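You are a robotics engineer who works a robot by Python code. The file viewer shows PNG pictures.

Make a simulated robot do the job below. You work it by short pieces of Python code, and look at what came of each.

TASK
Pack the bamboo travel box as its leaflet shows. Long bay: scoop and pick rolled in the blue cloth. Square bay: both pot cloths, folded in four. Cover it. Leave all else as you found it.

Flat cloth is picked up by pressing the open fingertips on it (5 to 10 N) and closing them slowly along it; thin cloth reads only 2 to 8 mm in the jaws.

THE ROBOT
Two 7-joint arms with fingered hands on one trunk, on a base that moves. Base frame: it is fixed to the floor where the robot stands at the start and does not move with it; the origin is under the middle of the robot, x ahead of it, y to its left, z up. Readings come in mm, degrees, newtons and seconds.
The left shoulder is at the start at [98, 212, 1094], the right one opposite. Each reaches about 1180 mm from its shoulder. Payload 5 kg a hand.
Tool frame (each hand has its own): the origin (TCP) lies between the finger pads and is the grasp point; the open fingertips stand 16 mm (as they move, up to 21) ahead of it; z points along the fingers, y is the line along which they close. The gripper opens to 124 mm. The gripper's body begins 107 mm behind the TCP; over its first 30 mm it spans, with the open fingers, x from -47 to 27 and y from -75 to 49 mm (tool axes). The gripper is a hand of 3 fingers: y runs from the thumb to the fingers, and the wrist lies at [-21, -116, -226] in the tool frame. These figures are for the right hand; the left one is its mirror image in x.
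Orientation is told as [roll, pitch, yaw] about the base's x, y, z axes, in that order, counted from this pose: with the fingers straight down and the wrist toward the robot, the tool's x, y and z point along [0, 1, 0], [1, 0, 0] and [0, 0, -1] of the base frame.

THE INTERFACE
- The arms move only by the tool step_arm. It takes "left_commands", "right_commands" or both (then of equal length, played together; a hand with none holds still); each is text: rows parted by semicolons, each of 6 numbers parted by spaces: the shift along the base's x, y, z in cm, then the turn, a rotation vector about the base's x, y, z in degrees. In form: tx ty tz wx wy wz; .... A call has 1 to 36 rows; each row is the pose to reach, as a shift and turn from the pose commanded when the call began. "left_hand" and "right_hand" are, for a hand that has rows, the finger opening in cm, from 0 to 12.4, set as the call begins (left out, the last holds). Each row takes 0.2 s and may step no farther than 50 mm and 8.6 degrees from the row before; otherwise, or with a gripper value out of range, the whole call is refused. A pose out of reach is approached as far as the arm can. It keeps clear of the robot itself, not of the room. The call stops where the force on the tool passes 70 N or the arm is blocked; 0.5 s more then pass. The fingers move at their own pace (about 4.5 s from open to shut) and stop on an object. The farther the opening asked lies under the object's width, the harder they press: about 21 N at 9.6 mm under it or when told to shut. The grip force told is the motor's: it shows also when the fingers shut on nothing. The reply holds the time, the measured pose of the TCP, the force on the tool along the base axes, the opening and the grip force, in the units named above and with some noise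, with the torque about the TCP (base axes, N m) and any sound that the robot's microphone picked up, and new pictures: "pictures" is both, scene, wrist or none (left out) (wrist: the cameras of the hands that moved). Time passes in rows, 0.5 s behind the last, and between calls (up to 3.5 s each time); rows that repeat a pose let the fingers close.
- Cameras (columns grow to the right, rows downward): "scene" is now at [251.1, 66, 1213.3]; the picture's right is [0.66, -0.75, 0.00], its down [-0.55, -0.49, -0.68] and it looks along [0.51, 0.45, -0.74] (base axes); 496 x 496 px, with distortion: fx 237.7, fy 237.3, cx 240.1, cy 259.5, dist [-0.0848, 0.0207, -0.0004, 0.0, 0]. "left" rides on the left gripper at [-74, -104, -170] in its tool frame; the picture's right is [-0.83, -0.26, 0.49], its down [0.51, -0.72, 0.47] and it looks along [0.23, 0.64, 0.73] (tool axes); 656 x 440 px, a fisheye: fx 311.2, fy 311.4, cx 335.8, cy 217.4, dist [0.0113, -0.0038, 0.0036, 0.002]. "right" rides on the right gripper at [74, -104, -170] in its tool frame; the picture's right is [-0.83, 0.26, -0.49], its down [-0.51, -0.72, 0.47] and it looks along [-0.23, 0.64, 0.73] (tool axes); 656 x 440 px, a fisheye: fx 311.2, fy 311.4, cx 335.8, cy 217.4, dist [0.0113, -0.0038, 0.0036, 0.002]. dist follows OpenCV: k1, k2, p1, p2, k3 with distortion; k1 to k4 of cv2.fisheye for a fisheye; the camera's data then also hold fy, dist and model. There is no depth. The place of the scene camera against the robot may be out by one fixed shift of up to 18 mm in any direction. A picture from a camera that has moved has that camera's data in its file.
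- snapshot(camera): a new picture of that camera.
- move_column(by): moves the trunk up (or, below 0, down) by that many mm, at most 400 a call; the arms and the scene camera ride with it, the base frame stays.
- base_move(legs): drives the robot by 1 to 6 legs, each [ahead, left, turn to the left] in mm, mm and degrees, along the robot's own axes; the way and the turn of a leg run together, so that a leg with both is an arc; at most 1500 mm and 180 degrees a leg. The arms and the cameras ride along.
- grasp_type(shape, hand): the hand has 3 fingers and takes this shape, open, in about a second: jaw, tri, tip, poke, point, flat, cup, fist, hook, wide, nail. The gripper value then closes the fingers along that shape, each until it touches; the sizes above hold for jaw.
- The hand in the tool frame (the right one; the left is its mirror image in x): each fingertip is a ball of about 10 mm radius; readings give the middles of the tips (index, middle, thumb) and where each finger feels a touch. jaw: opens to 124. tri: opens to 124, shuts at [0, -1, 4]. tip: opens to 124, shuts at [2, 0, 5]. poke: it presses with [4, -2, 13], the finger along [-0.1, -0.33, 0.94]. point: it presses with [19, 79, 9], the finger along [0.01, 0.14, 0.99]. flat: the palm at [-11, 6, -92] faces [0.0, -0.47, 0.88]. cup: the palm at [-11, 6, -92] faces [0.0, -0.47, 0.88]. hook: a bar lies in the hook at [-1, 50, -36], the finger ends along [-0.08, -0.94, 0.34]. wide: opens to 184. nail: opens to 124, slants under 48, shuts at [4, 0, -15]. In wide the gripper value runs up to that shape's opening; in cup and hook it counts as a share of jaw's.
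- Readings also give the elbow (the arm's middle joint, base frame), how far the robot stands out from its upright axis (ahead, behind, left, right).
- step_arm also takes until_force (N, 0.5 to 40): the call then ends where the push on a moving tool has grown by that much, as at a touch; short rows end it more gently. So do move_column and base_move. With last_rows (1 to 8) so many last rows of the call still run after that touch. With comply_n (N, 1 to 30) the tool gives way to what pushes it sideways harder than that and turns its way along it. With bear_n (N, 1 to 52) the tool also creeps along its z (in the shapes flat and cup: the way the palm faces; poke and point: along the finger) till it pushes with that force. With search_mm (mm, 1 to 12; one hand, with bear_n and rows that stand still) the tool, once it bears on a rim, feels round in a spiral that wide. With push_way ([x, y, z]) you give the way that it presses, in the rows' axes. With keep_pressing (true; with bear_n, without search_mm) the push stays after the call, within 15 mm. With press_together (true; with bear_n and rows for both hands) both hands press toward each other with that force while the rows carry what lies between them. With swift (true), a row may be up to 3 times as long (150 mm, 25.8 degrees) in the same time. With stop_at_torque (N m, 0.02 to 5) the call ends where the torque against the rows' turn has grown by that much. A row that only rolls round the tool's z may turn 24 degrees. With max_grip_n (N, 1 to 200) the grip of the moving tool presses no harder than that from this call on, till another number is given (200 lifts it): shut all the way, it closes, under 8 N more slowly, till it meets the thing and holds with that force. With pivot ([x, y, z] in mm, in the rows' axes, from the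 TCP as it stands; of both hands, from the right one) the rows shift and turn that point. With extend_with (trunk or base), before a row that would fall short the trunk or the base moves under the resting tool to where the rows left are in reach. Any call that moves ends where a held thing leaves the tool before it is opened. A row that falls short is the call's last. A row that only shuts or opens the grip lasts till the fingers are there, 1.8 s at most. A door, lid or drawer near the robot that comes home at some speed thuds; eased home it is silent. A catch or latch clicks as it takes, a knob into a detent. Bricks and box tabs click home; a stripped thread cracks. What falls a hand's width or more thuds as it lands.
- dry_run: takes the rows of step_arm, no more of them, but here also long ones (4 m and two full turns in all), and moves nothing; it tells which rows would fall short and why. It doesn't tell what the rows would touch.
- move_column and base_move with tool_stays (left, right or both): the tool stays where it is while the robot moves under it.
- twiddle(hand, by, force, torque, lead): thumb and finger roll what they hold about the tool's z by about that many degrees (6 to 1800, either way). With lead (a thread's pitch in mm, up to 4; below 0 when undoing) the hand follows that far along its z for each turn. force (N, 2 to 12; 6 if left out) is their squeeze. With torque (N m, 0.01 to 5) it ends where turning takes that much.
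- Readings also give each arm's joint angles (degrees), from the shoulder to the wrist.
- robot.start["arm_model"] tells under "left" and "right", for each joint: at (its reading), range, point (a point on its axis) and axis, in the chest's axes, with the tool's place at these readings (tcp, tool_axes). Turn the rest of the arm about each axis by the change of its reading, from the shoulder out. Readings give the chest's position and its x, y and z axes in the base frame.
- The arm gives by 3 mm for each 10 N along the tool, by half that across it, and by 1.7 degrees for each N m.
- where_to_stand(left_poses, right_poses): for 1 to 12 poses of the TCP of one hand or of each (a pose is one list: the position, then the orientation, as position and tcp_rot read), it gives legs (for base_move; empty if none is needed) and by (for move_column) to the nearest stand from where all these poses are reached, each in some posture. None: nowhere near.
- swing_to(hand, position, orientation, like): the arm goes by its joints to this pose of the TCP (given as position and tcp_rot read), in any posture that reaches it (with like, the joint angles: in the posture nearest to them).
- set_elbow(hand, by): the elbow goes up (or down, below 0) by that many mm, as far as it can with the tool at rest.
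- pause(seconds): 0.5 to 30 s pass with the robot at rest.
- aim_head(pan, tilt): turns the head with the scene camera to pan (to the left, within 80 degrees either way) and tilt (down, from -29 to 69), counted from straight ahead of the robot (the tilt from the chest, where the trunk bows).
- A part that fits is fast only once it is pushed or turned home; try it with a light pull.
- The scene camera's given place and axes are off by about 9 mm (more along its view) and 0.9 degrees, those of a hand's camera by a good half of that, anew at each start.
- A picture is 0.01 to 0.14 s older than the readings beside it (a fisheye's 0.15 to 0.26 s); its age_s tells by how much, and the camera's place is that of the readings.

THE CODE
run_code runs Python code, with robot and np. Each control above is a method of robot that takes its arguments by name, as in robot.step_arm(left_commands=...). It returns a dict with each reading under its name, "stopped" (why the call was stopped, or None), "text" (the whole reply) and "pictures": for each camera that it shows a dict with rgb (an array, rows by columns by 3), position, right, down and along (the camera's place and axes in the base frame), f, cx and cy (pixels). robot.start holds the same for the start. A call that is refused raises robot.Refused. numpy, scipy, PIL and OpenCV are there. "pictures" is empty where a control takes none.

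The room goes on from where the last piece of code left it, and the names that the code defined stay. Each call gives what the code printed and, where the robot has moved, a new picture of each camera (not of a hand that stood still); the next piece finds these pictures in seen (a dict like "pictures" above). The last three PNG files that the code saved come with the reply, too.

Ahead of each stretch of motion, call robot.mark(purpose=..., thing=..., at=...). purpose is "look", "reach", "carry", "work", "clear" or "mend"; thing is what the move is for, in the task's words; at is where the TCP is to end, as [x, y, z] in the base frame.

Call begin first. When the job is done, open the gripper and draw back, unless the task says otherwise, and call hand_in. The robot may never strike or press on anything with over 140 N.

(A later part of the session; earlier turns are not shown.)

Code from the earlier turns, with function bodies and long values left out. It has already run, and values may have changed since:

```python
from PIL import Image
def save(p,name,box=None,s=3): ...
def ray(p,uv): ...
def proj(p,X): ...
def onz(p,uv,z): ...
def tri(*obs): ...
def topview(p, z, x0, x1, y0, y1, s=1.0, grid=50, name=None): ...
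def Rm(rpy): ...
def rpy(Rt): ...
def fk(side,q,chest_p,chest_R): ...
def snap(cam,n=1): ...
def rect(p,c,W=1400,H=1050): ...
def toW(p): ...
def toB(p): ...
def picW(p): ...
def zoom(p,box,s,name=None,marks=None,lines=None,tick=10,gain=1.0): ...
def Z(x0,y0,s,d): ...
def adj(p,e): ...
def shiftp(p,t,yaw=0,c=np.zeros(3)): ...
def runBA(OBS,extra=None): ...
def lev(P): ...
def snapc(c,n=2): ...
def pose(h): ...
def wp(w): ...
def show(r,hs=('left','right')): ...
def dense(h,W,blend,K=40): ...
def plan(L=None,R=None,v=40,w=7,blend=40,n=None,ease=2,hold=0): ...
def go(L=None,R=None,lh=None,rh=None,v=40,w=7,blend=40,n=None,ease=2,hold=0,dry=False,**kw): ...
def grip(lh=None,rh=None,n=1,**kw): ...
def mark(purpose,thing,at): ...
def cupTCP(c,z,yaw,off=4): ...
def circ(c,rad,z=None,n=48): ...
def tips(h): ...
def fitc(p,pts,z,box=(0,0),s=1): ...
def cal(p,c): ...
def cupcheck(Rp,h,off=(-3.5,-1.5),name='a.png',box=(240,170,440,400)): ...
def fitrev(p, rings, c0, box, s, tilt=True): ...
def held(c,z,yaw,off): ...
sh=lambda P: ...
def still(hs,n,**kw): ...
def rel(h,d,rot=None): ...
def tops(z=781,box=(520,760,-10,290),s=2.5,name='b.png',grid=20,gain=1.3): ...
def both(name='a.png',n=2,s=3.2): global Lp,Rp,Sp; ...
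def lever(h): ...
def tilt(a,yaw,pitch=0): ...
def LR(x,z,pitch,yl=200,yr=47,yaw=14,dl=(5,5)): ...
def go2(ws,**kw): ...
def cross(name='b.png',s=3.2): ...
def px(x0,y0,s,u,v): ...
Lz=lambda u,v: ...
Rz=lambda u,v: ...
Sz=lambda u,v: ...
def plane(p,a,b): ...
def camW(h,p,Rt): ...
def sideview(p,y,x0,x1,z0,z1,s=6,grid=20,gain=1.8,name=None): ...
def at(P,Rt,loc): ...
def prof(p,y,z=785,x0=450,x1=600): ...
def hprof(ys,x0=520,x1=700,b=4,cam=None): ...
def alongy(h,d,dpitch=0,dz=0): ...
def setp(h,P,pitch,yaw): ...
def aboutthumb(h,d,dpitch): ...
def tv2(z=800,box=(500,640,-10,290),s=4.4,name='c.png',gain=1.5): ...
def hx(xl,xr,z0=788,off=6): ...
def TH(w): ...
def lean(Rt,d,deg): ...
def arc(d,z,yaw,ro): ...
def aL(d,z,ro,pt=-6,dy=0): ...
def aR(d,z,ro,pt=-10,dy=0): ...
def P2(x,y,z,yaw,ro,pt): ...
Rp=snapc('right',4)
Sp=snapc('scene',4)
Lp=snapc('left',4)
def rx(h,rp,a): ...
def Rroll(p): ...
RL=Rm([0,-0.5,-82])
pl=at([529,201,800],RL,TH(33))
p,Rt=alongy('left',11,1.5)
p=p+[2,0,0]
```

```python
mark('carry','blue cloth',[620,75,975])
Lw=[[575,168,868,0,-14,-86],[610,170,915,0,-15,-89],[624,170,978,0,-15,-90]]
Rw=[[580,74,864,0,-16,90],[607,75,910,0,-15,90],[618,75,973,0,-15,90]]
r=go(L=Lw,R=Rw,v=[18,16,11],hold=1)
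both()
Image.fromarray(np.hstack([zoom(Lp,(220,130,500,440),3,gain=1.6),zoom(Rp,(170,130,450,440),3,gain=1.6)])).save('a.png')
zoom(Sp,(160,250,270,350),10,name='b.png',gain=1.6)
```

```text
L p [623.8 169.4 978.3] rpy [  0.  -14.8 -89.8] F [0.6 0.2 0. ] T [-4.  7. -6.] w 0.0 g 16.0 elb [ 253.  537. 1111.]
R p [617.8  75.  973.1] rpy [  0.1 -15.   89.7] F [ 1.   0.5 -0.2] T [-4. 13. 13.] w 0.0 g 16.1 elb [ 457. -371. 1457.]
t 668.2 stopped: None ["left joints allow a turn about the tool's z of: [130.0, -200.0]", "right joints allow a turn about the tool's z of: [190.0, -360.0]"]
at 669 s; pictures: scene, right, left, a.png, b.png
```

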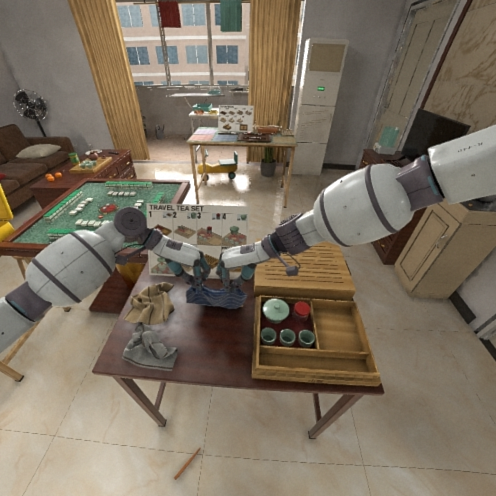

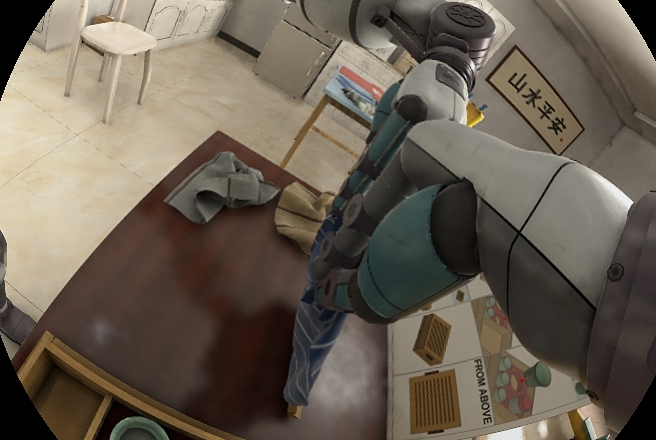

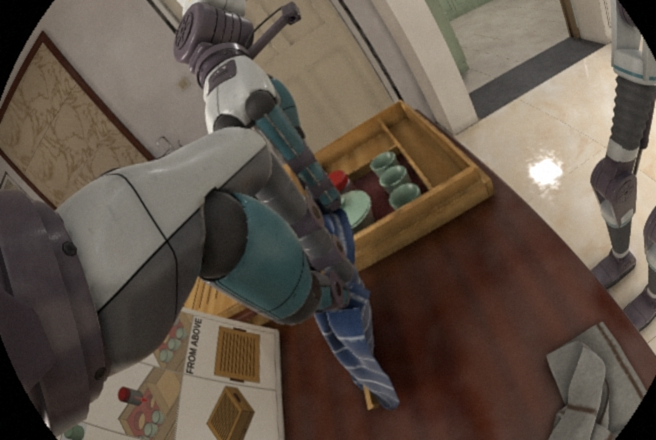

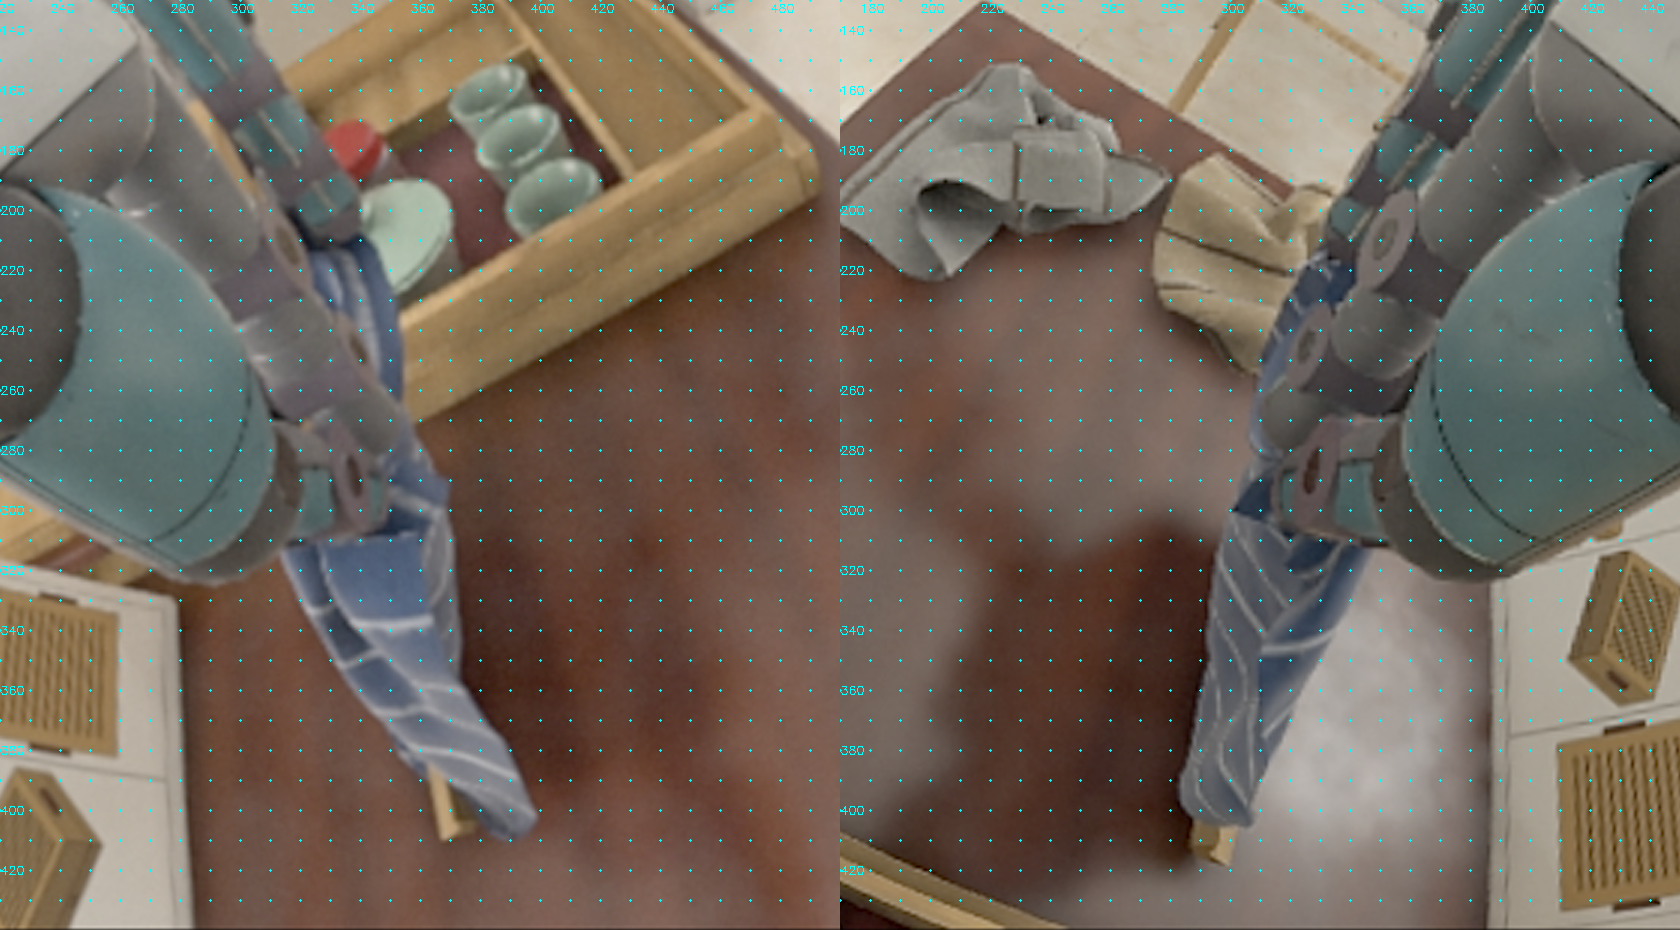

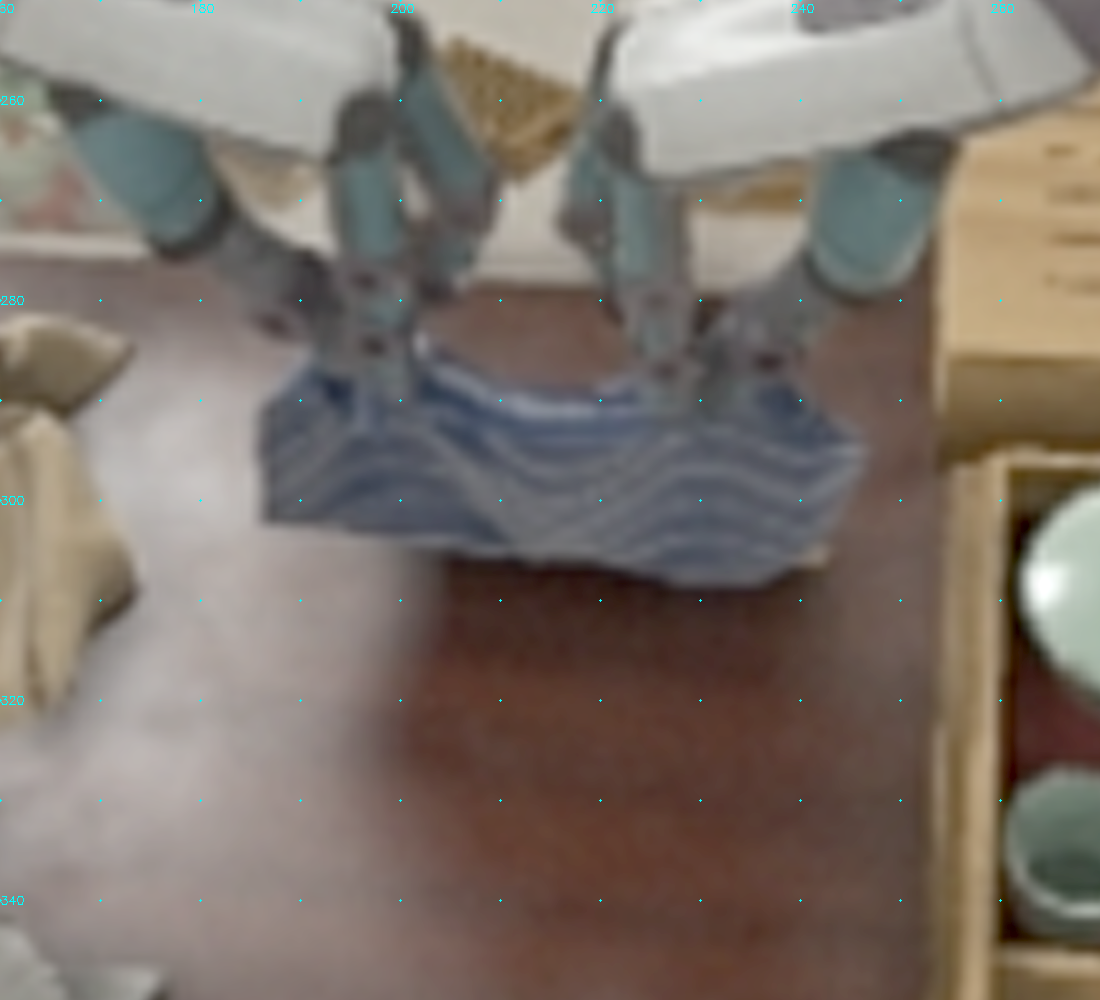

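```python
Lw=[[615,170,1020,0,-15,-90],[560,165,1045,0,-15,-90],[440,110,1030,0,-15,-90],[392,-30,985,0,-15,-90],[385,-183,935,0,-15,-90]]
Rw=[[p[0]-6,p[1]-95,p[2]-5,0,-15,90] for p in Lw]
go(L=Lw,R=Rw,v=[12,26,36,36,36],dry=True)
Lw2=Lw+[([395,-183,875],rx('l',[0,-15,-90],10)),([570,-183,865],rx('l',[0,-15,-90],40))]
Rw2=Rw+[([389,-278,870],rx('l',[0,-15,90],10)),([564,-278,860],rx('l',[0,-15,90],40))]
go(L=Lw2,R=Rw2,v=45,dry=True)
```

```text
DRY [21, 21] every row is in reach
left fingertips at the last pose, as now bent (base frame): [[518.0, 830.0, 932.0], [524.0, 807.0, 932.0], [533.0, 824.0, 929.0]]
right fingertips at the last pose, as now bent (base frame): [[432.0, 820.0, 926.0], [436.0, 795.0, 925.0], [420.0, 807.0, 923.0]]
DRY [20, 20] every row is in reach
left fingertips at the last pose, as now bent (base frame): [[556.0, 649.0, 868.0], [561.0, 631.0, 853.0], [570.0, 647.0, 860.0]]
right fingertips at the last pose, as now bent (base frame): [[470.0, 639.0, 863.0], [472.0, 621.0, 847.0], [457.0, 631.0, 854.0]]
at 669 s; pictures: scene
```

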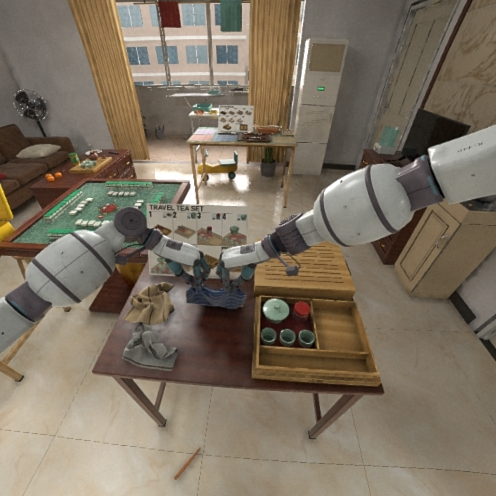

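```python
mark('carry','blue cloth',[530,70,1040])
r=go(L=[[612,170,1020,0,-15,-90],[540,165,1045,0,-15,-90]],R=[[606,75,1015,0,-15,90],[534,70,1040,0,-15,90]],v=[11,22],hold=1)
both(n=1)
Image.fromarray(np.hstack([zoom(Lp,(200,130,480,440),3,gain=1.6),zoom(Rp,(190,130,470,440),3,gain=1.6)])).save('a.png')
zoom(Sp,(160,260,270,360),10,name='b.png',gain=1.6)
```

```text
L p [ 539.7  164.7 1045.1] rpy [  0.1 -15.2 -90.4] F [0.6 0.4 0.3] T [-2.  8. -7.] w 0.0 g 15.6 elb [ 206.  585. 1141.]
R p [ 534.2   69.4 1039.8] rpy [  0.1 -15.   90.2] F [ 0.9  0.6 -0.5] T [-4. 13. 12.] w 0.0 g 15.9 elb [ 425. -408. 1518.]
t 671.2 stopped: None ["left joints allow a turn about the tool's z of: [150.0, -190.0]", "right joints allow a turn about the tool's z of: [170.0, -360.0]"]
at 672 s; pictures: scene, right, left, a.png, b.png
```

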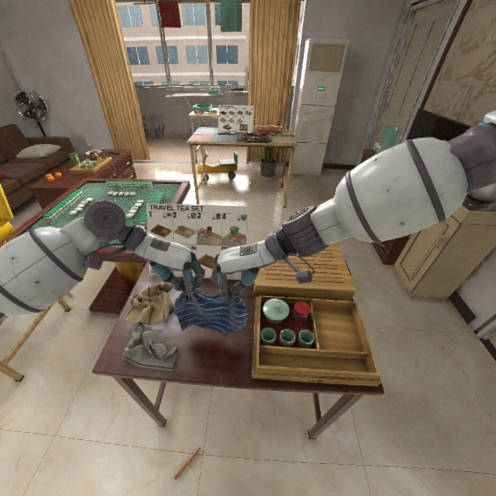

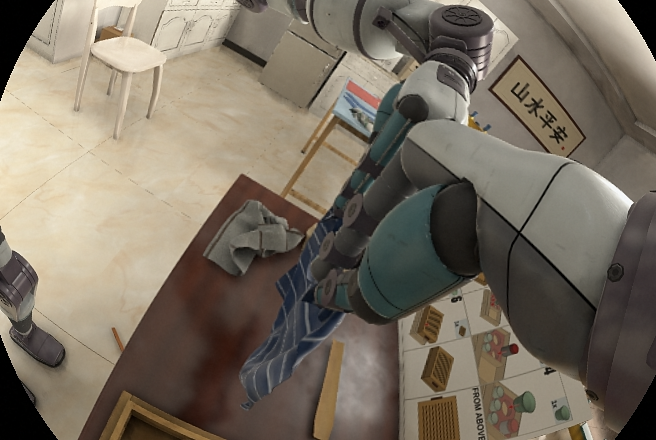

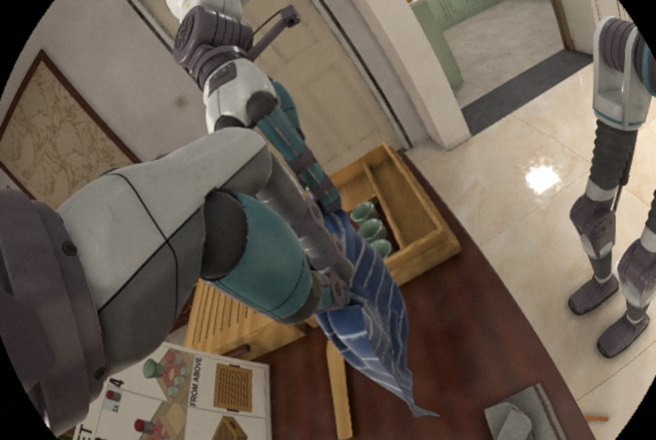

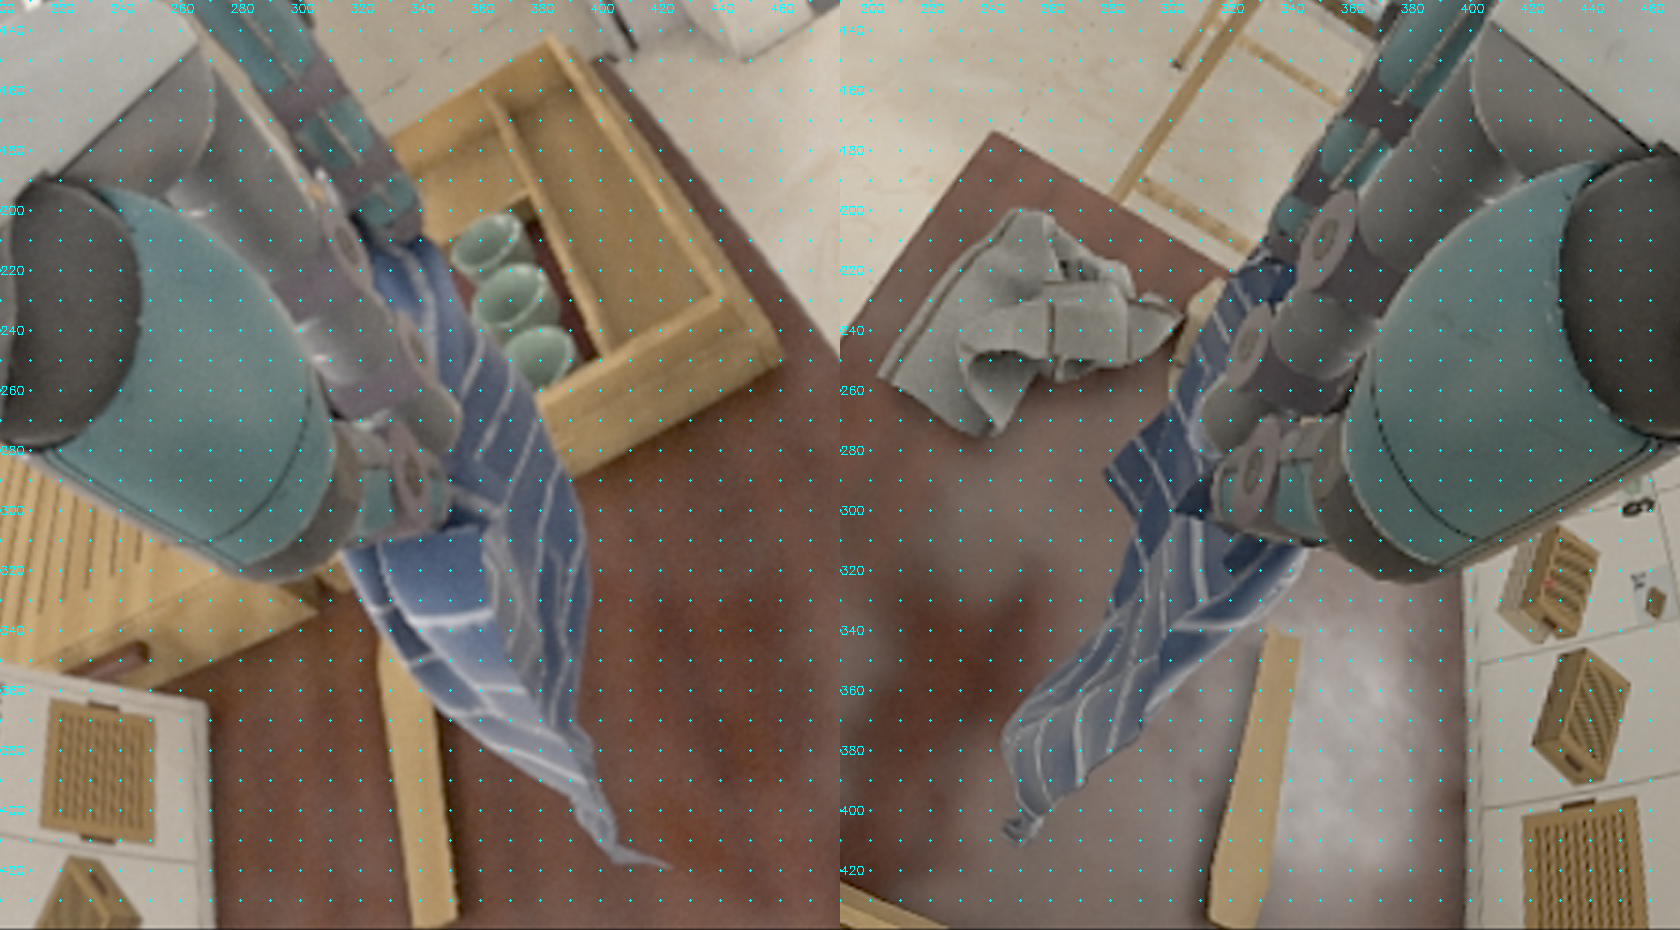

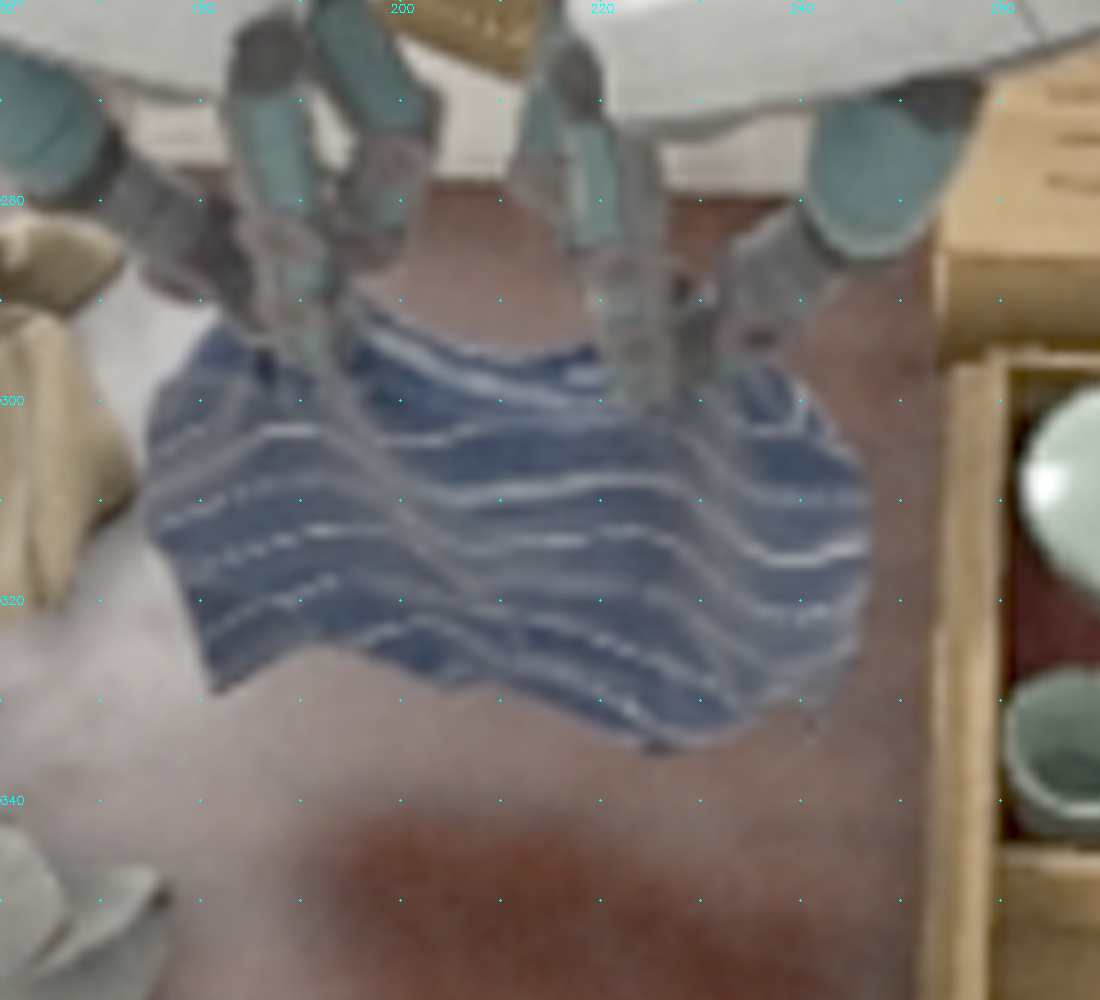

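```python
mark('carry','blue cloth',[566,-280,852])
Lw=[[440,120,1035,0,-15,-90],[385,-20,990,0,-15,-90],[378,-185,930,0,-15,-90],([392,-185,878],rx('l',[0,-15,-90],10)),([470,-185,866],rx('l',[0,-15,-90],28)),([572,-185,860],rx('l',[0,-15,-90],42))]
Rw=[[434,25,1030,0,-15,90],[379,-115,985,0,-15,90],[372,-280,925,0,-15,90],([386,-280,873],rx('l',[0,-15,90],10)),([464,-280,861],rx('l',[0,-15,90],28)),([566,-280,855],rx('l',[0,-15,90],42))]
go(L=Lw,R=Rw,v=[34,34,30,20,20,18],dry=True)
r=go(L=Lw,R=Rw,v=[34,34,30,20,20,18],hold=1)
both(n=2)
Image.fromarray(np.hstack([Lp['rgb'],Rp['rgb']])).resize((1968,660),Image.LANCZOS).save('a.png')
zoom(Sp,(240,270,400,420),7,name='b.png',gain=1.4)
```

```text
DRY [28, 28] every row is in reach
left fingertips at the last pose, as now bent (base frame): [[555.0, 647.0, 863.0], [560.0, 629.0, 847.0], [569.0, 645.0, 855.0]]
right fingertips at the last pose, as now bent (base frame): [[469.0, 637.0, 859.0], [471.0, 619.0, 841.0], [456.0, 629.0, 850.0]]
L p [ 572.  -184.4  860.2] rpy [-42.7 -10.8 -80. ] F [0.8 0.1 0.4] T [-19.  16.  -4.] w 0.0 g 7.2 elb [ 355.  241. 1035.]
R p [ 565.9 -280.   855.1] rpy [ 42.8 -10.9  79.7] F [0.9 1.8 0.6] T [-20.  -2.  28.] w 0.0 g 15.9 elb [ 364. -518. 1255.]
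t 678.5 stopped: None ['left_touch: [-, [21.6, -1.3, 14.1], -]', "left joints allow a turn about the tool's z of: [40.0, -190.0]", "right joints allow a turn about the tool's z of: [60.0, -40.0]"]
at 679 s; pictures: scene, right, left, a.png, b.png
```

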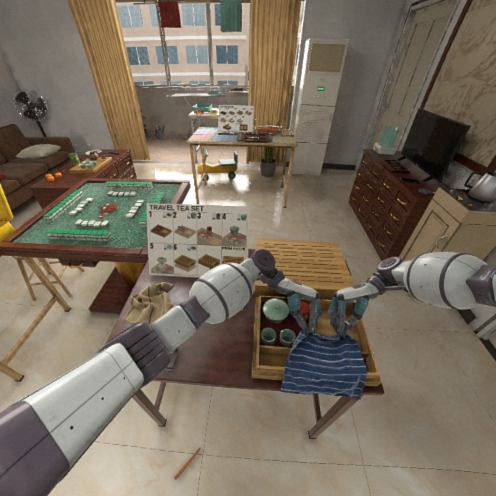

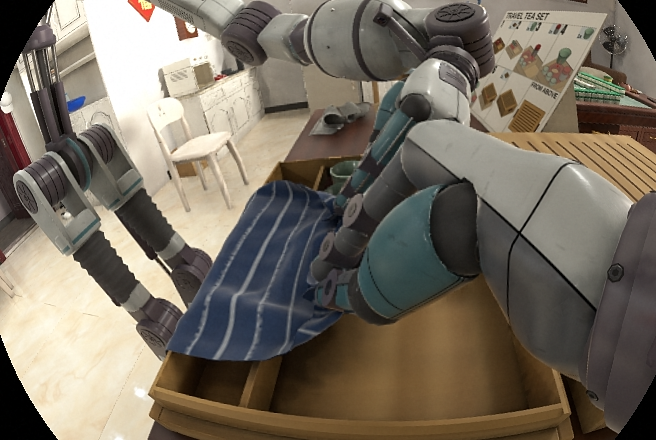

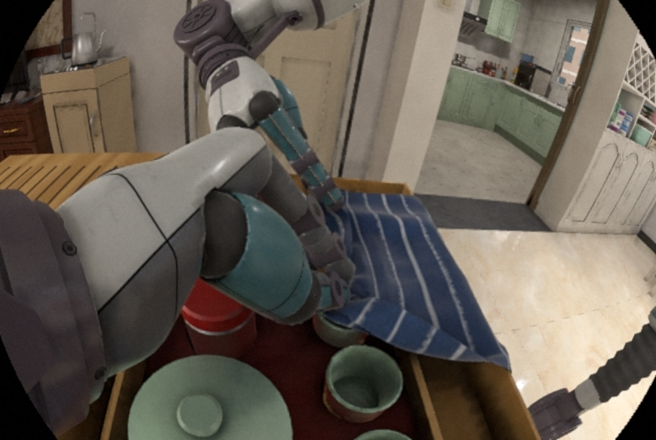

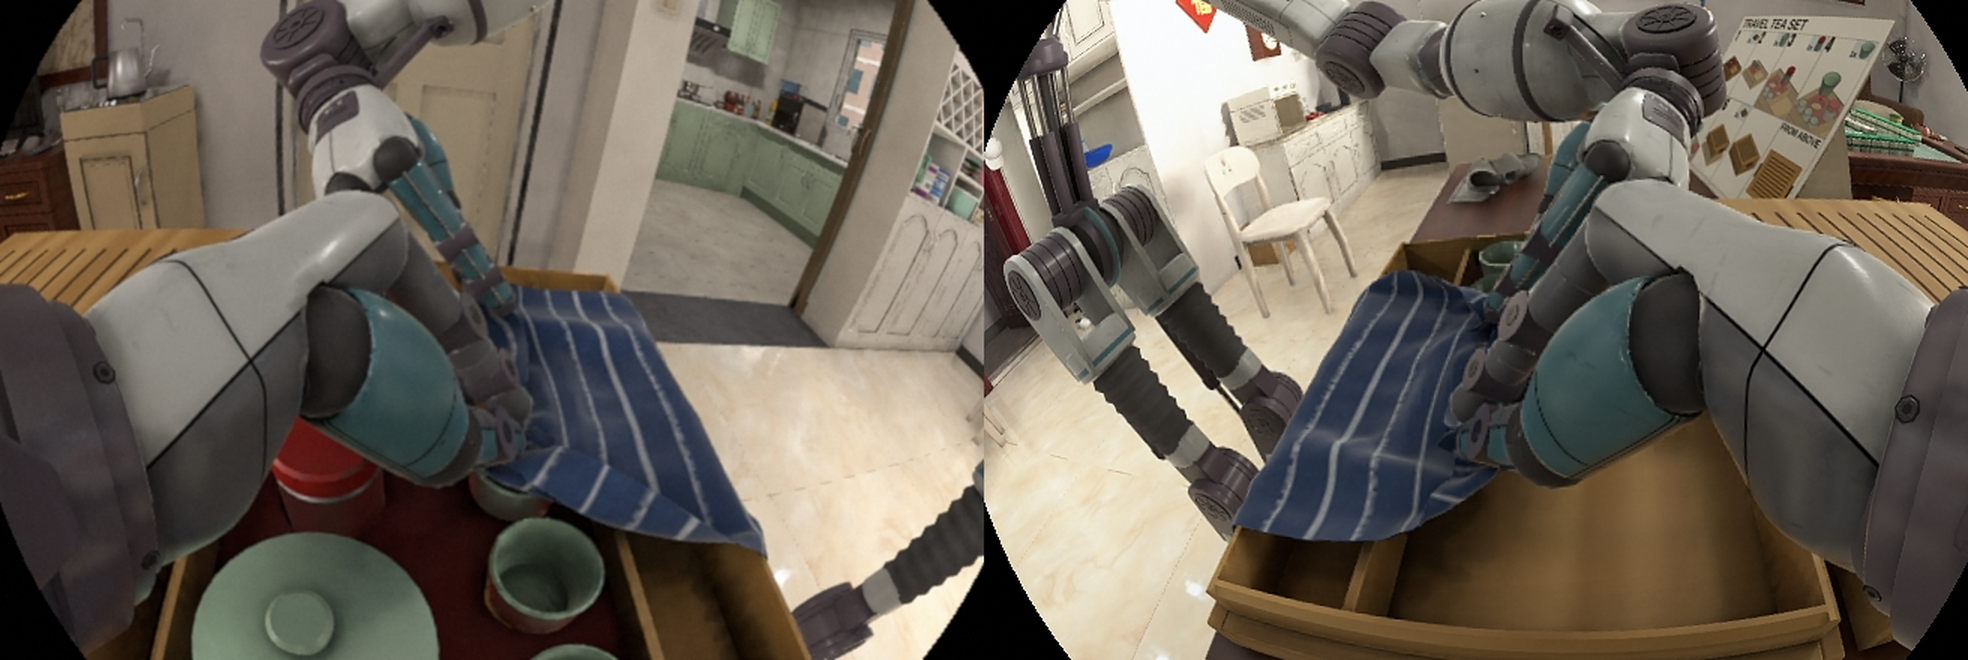

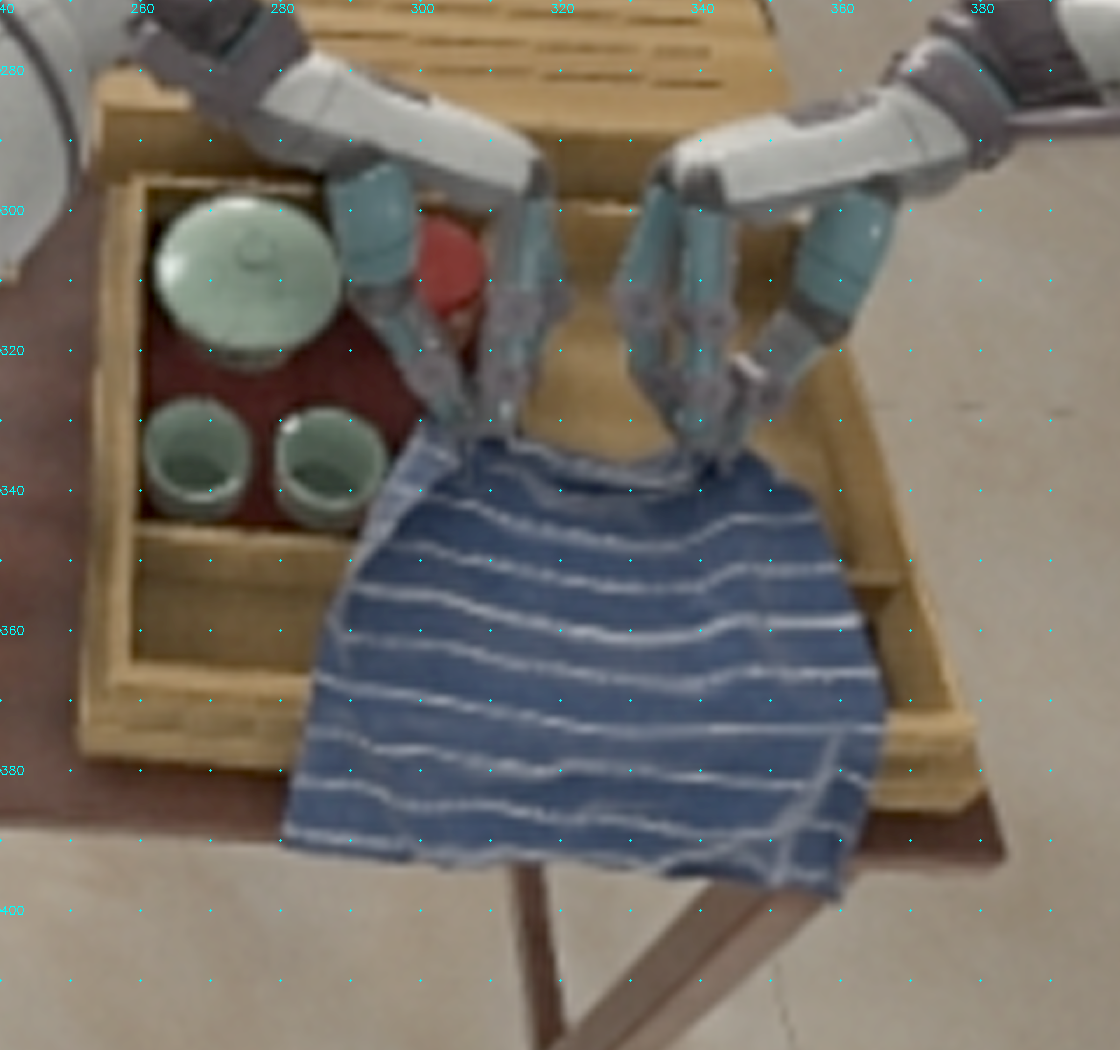

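```python
im=np.hstack([topview(p_,830.5,400,600,-400,-10,2.2,grid=20) for p_ in (Sp,)]); 
Image.fromarray(np.vstack([topview(p_,830.5,400,600,-400,-10,3,grid=20) for p_ in (Sp,Lp,Rp)])).save('c.png')
```

```text
at 679 s; pictures: c.png
```

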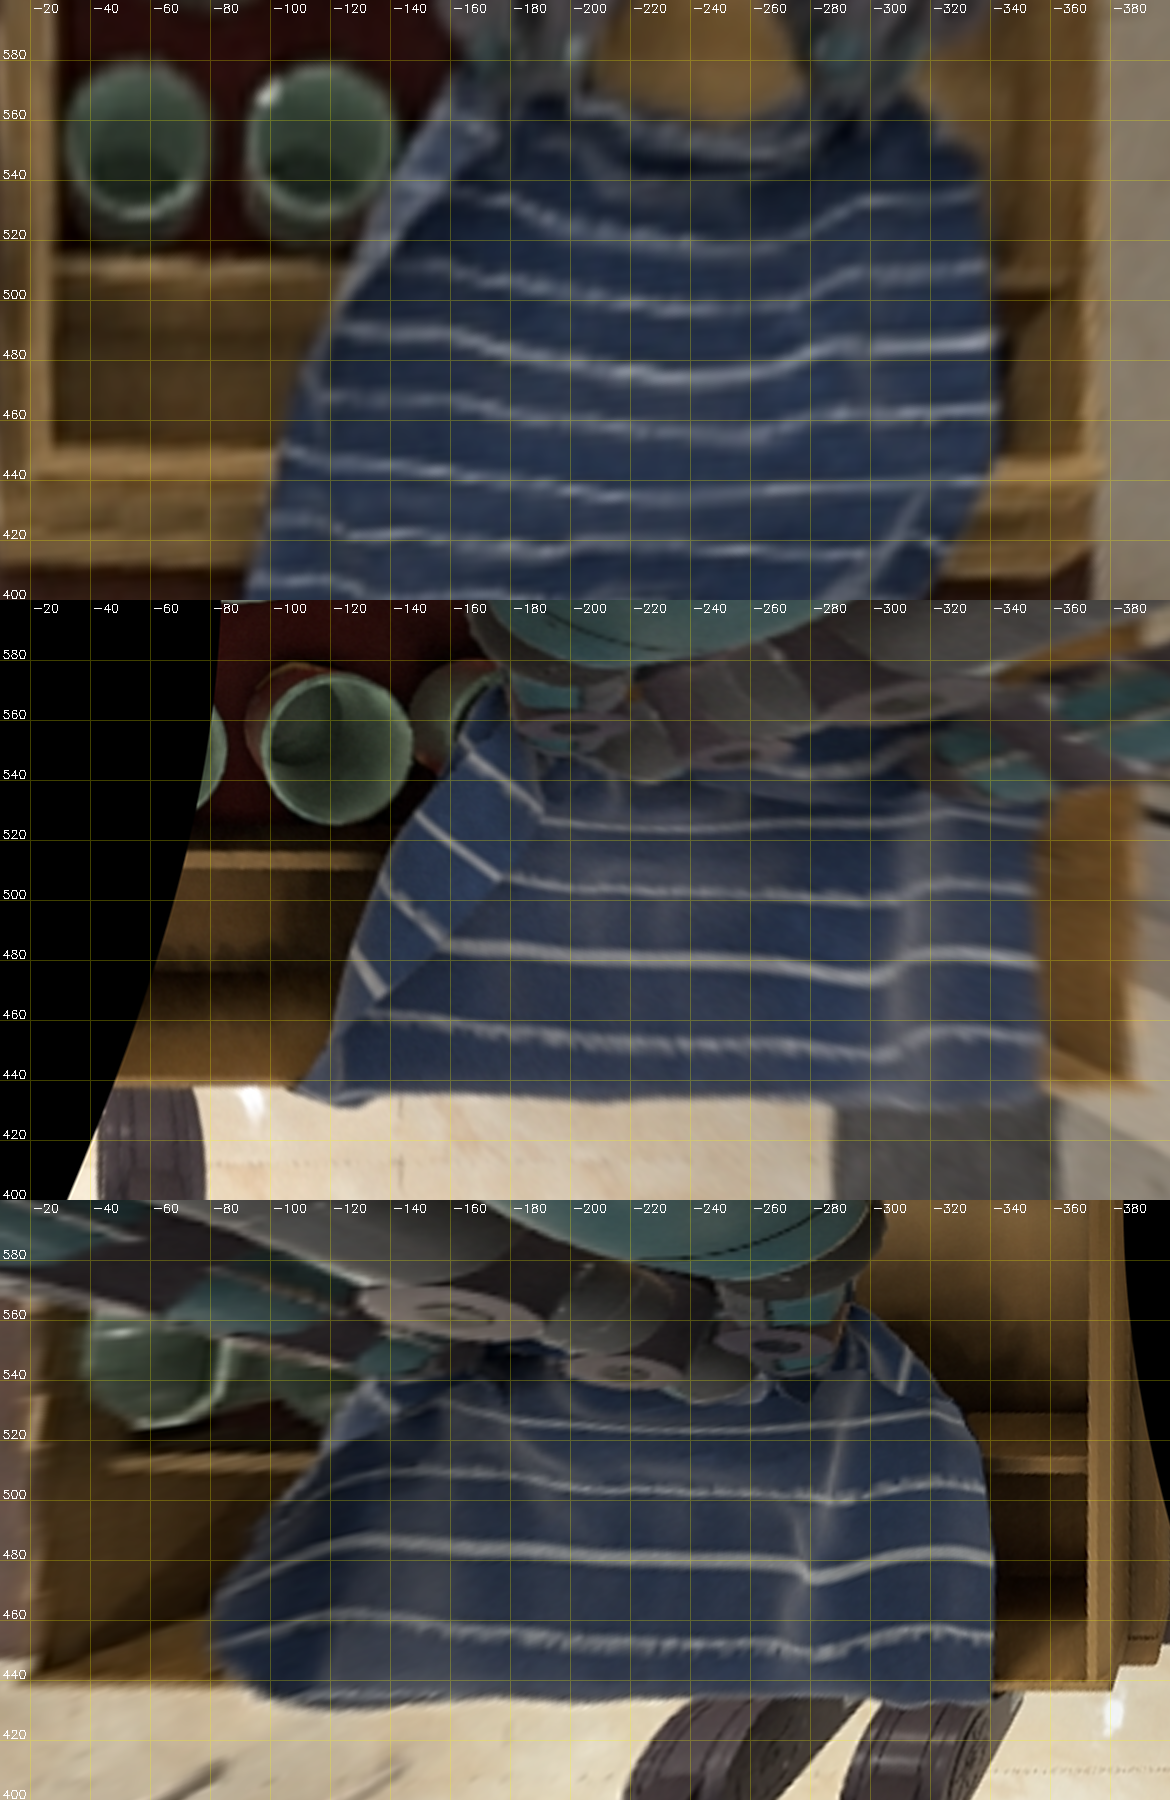

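```python
mark('clear','blue cloth',[560,-140,880])
r=go(L=[([574,-168,861],rx('l',[0,-13,-90],40)),([574,-140,864],rx('l',[0,-10,-90],34))],n=7,ease=0.5,lh=16)
mark('reach','blue cloth',[473,-160,850])
r=go(L=[([560,-132,895],rx('l',[0,-8,-90],22)),([490,-150,895],rx('l',[0,-3,-90],4)),[473,-160,862,0,-1,-90]],v=[14,24,16],hold=1,lh=30)
both(n=2)
Image.fromarray(np.hstack([Lp['rgb'],Rp['rgb']])).resize((1968,660),Image.LANCZOS).save('a.png')
zoom(Sp,(240,270,400,420),7,name='b.png',gain=1.4)
```

```text
L p [ 574.3 -140.5  863.8] rpy [-34.7  -8.3 -84.1] F [ 0.8  0.1 -0.9] T [-14.  16.  -4.] w 16.8 g 0.0 elb [ 355.  283. 1042.]
t 680.3 stopped: None ["left joints allow a turn about the tool's z of: [60.0, -210.0]"]
L p [ 473.1 -160.1  861.3] rpy [  0.2  -0.9 -89.9] F [0.4 0.1 0.2] T [-1.  6. -2.] w 29.7 g 0.1 elb [ 306.  355. 1019.]
t 682.8 stopped: None ["left joints allow a turn about the tool's z of: [180.0, -150.0]"]
at 683 s; pictures: scene, left, a.png, b.png
```

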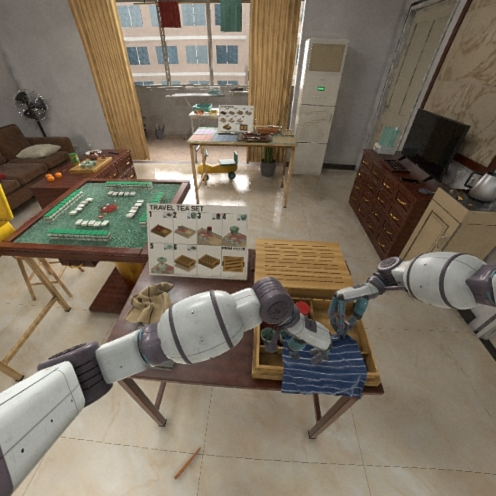

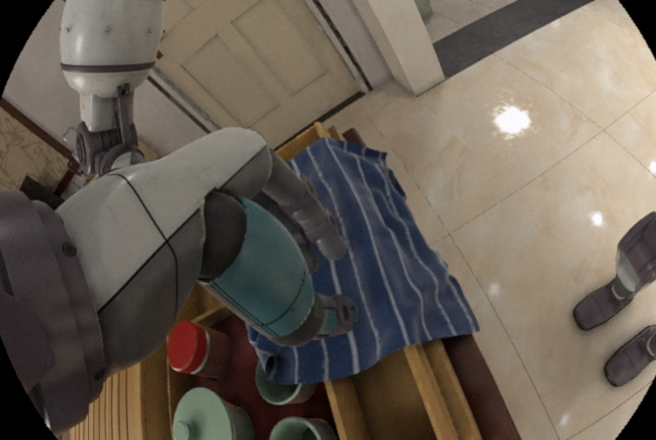

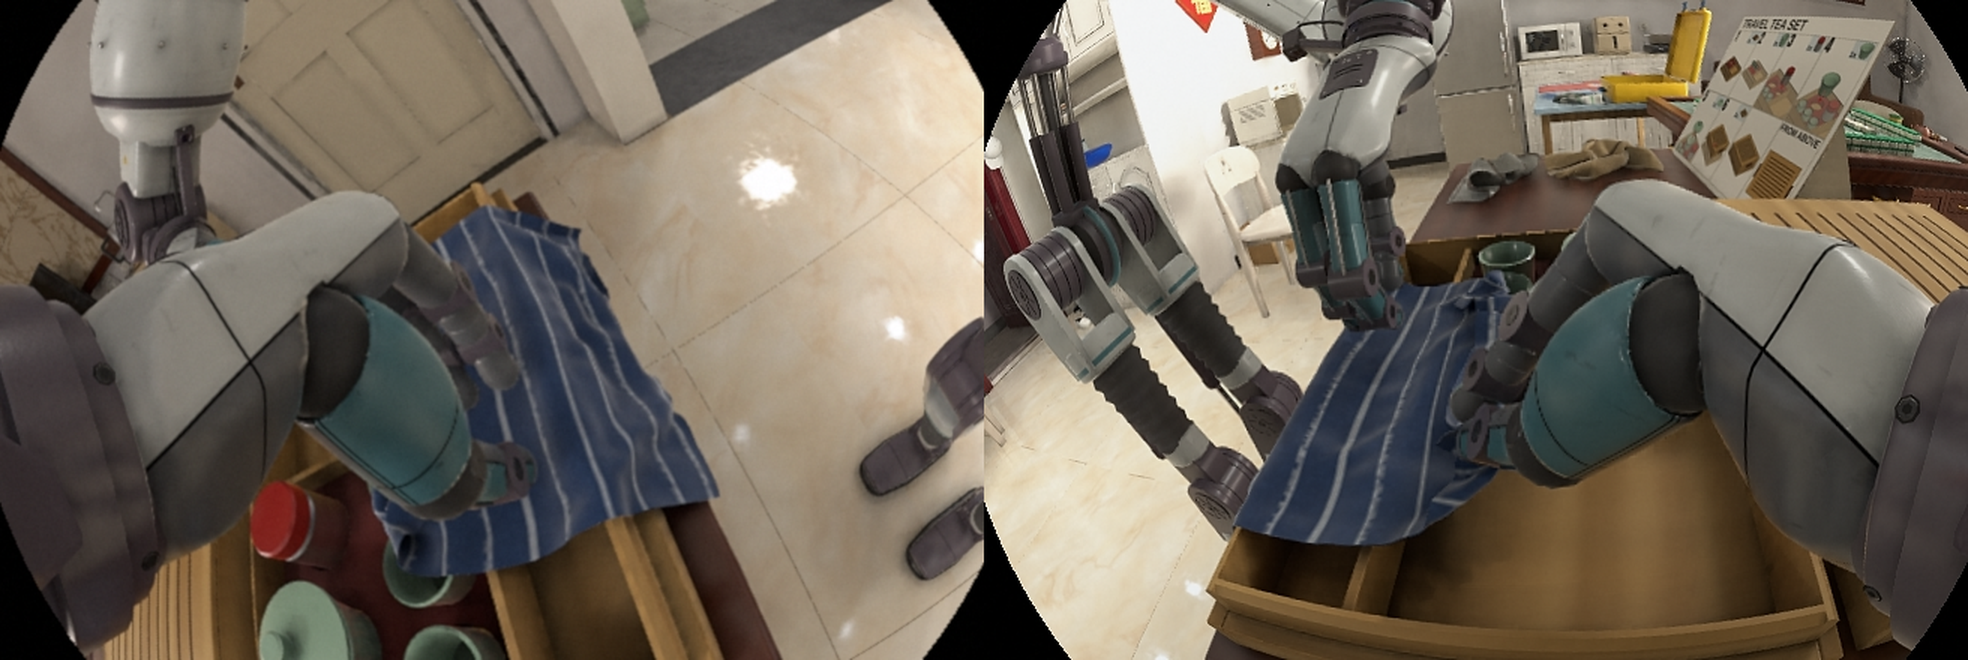

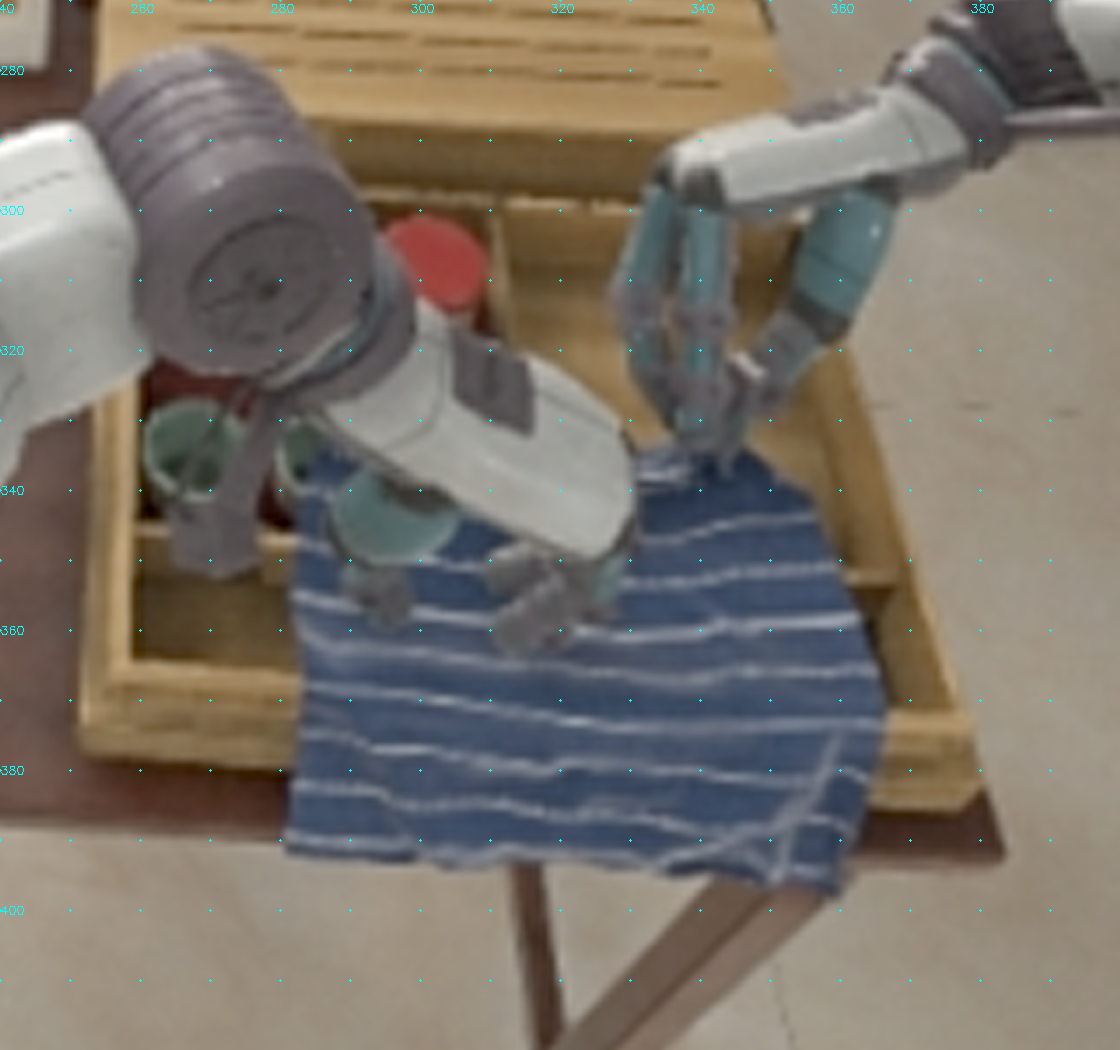

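```python
r=go(L=[[480,-160,839,0,-1,-90]],v=10,ease=1)
mark('clear','blue cloth',[560,-325,880])
r=go(R=[([568,-296,856],rx('l',[0,-13,90],40)),([568,-322,860],rx('l',[0,-8,90],34))],n=7,ease=0.5,rh=16)
mark('reach','blue cloth',[478,-302,840])
r=go(R=[([556,-326,895],rx('l',[0,-6,90],22)),([495,-308,895],rx('l',[0,-3,90],4)),[478,-302,845,0,-1,90]],v=[14,24,16],hold=1,rh=30)
both(n=2)
Image.fromarray(np.vstack([topview(p_,828,390,620,-400,-10,3,grid=20) for p_ in (Sp,Lp,Rp)])).save('c.png')
print(tips('left'),tips('right'))
```

```text
L p [ 480.3 -159.8  839. ] rpy [  0.1  -1.  -89.9] F [0.3 0.3 0.1] T [-4.  5.  0.] w 29.7 g 0.0 elb [ 302.  353. 1015.]
t 684.2 stopped: None ["left joints allow a turn about the tool's z of: [170.0, -160.0]"]
R p [ 567.8 -321.9  859.7] rpy [34.3 -6.8 85.4] F [0.3 0.9 1. ] T [-18.  -7.  15.] w 14.5 g 0.1 elb [ 355. -538. 1287.]
t 686.1 stopped: None ["right joints allow a turn about the tool's z of: [60.0, -290.0]"]
R p [ 478.4 -301.6  844.7] rpy [ 0.1 -1.1 90.2] F [ 0.7  0.4 -0.1] T [-6.  9.  8.] w 27.3 g 0.1 elb [ 222. -642. 1333.]
t 688.8 stopped: None ["right joints allow a turn about the tool's z of: [20.0, -250.0]"]
[[ 471.3 -184.5  834.9]
 [ 496.1 -185.6  834.7]
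 [ 479.7 -133.2  836.5]] [[ 470.6 -277.9  840.3]
 [ 494.2 -277.6  840.1]
 [ 477.9 -327.3  839.6]]
at 689 s; pictures: scene, right, left, a.png
```

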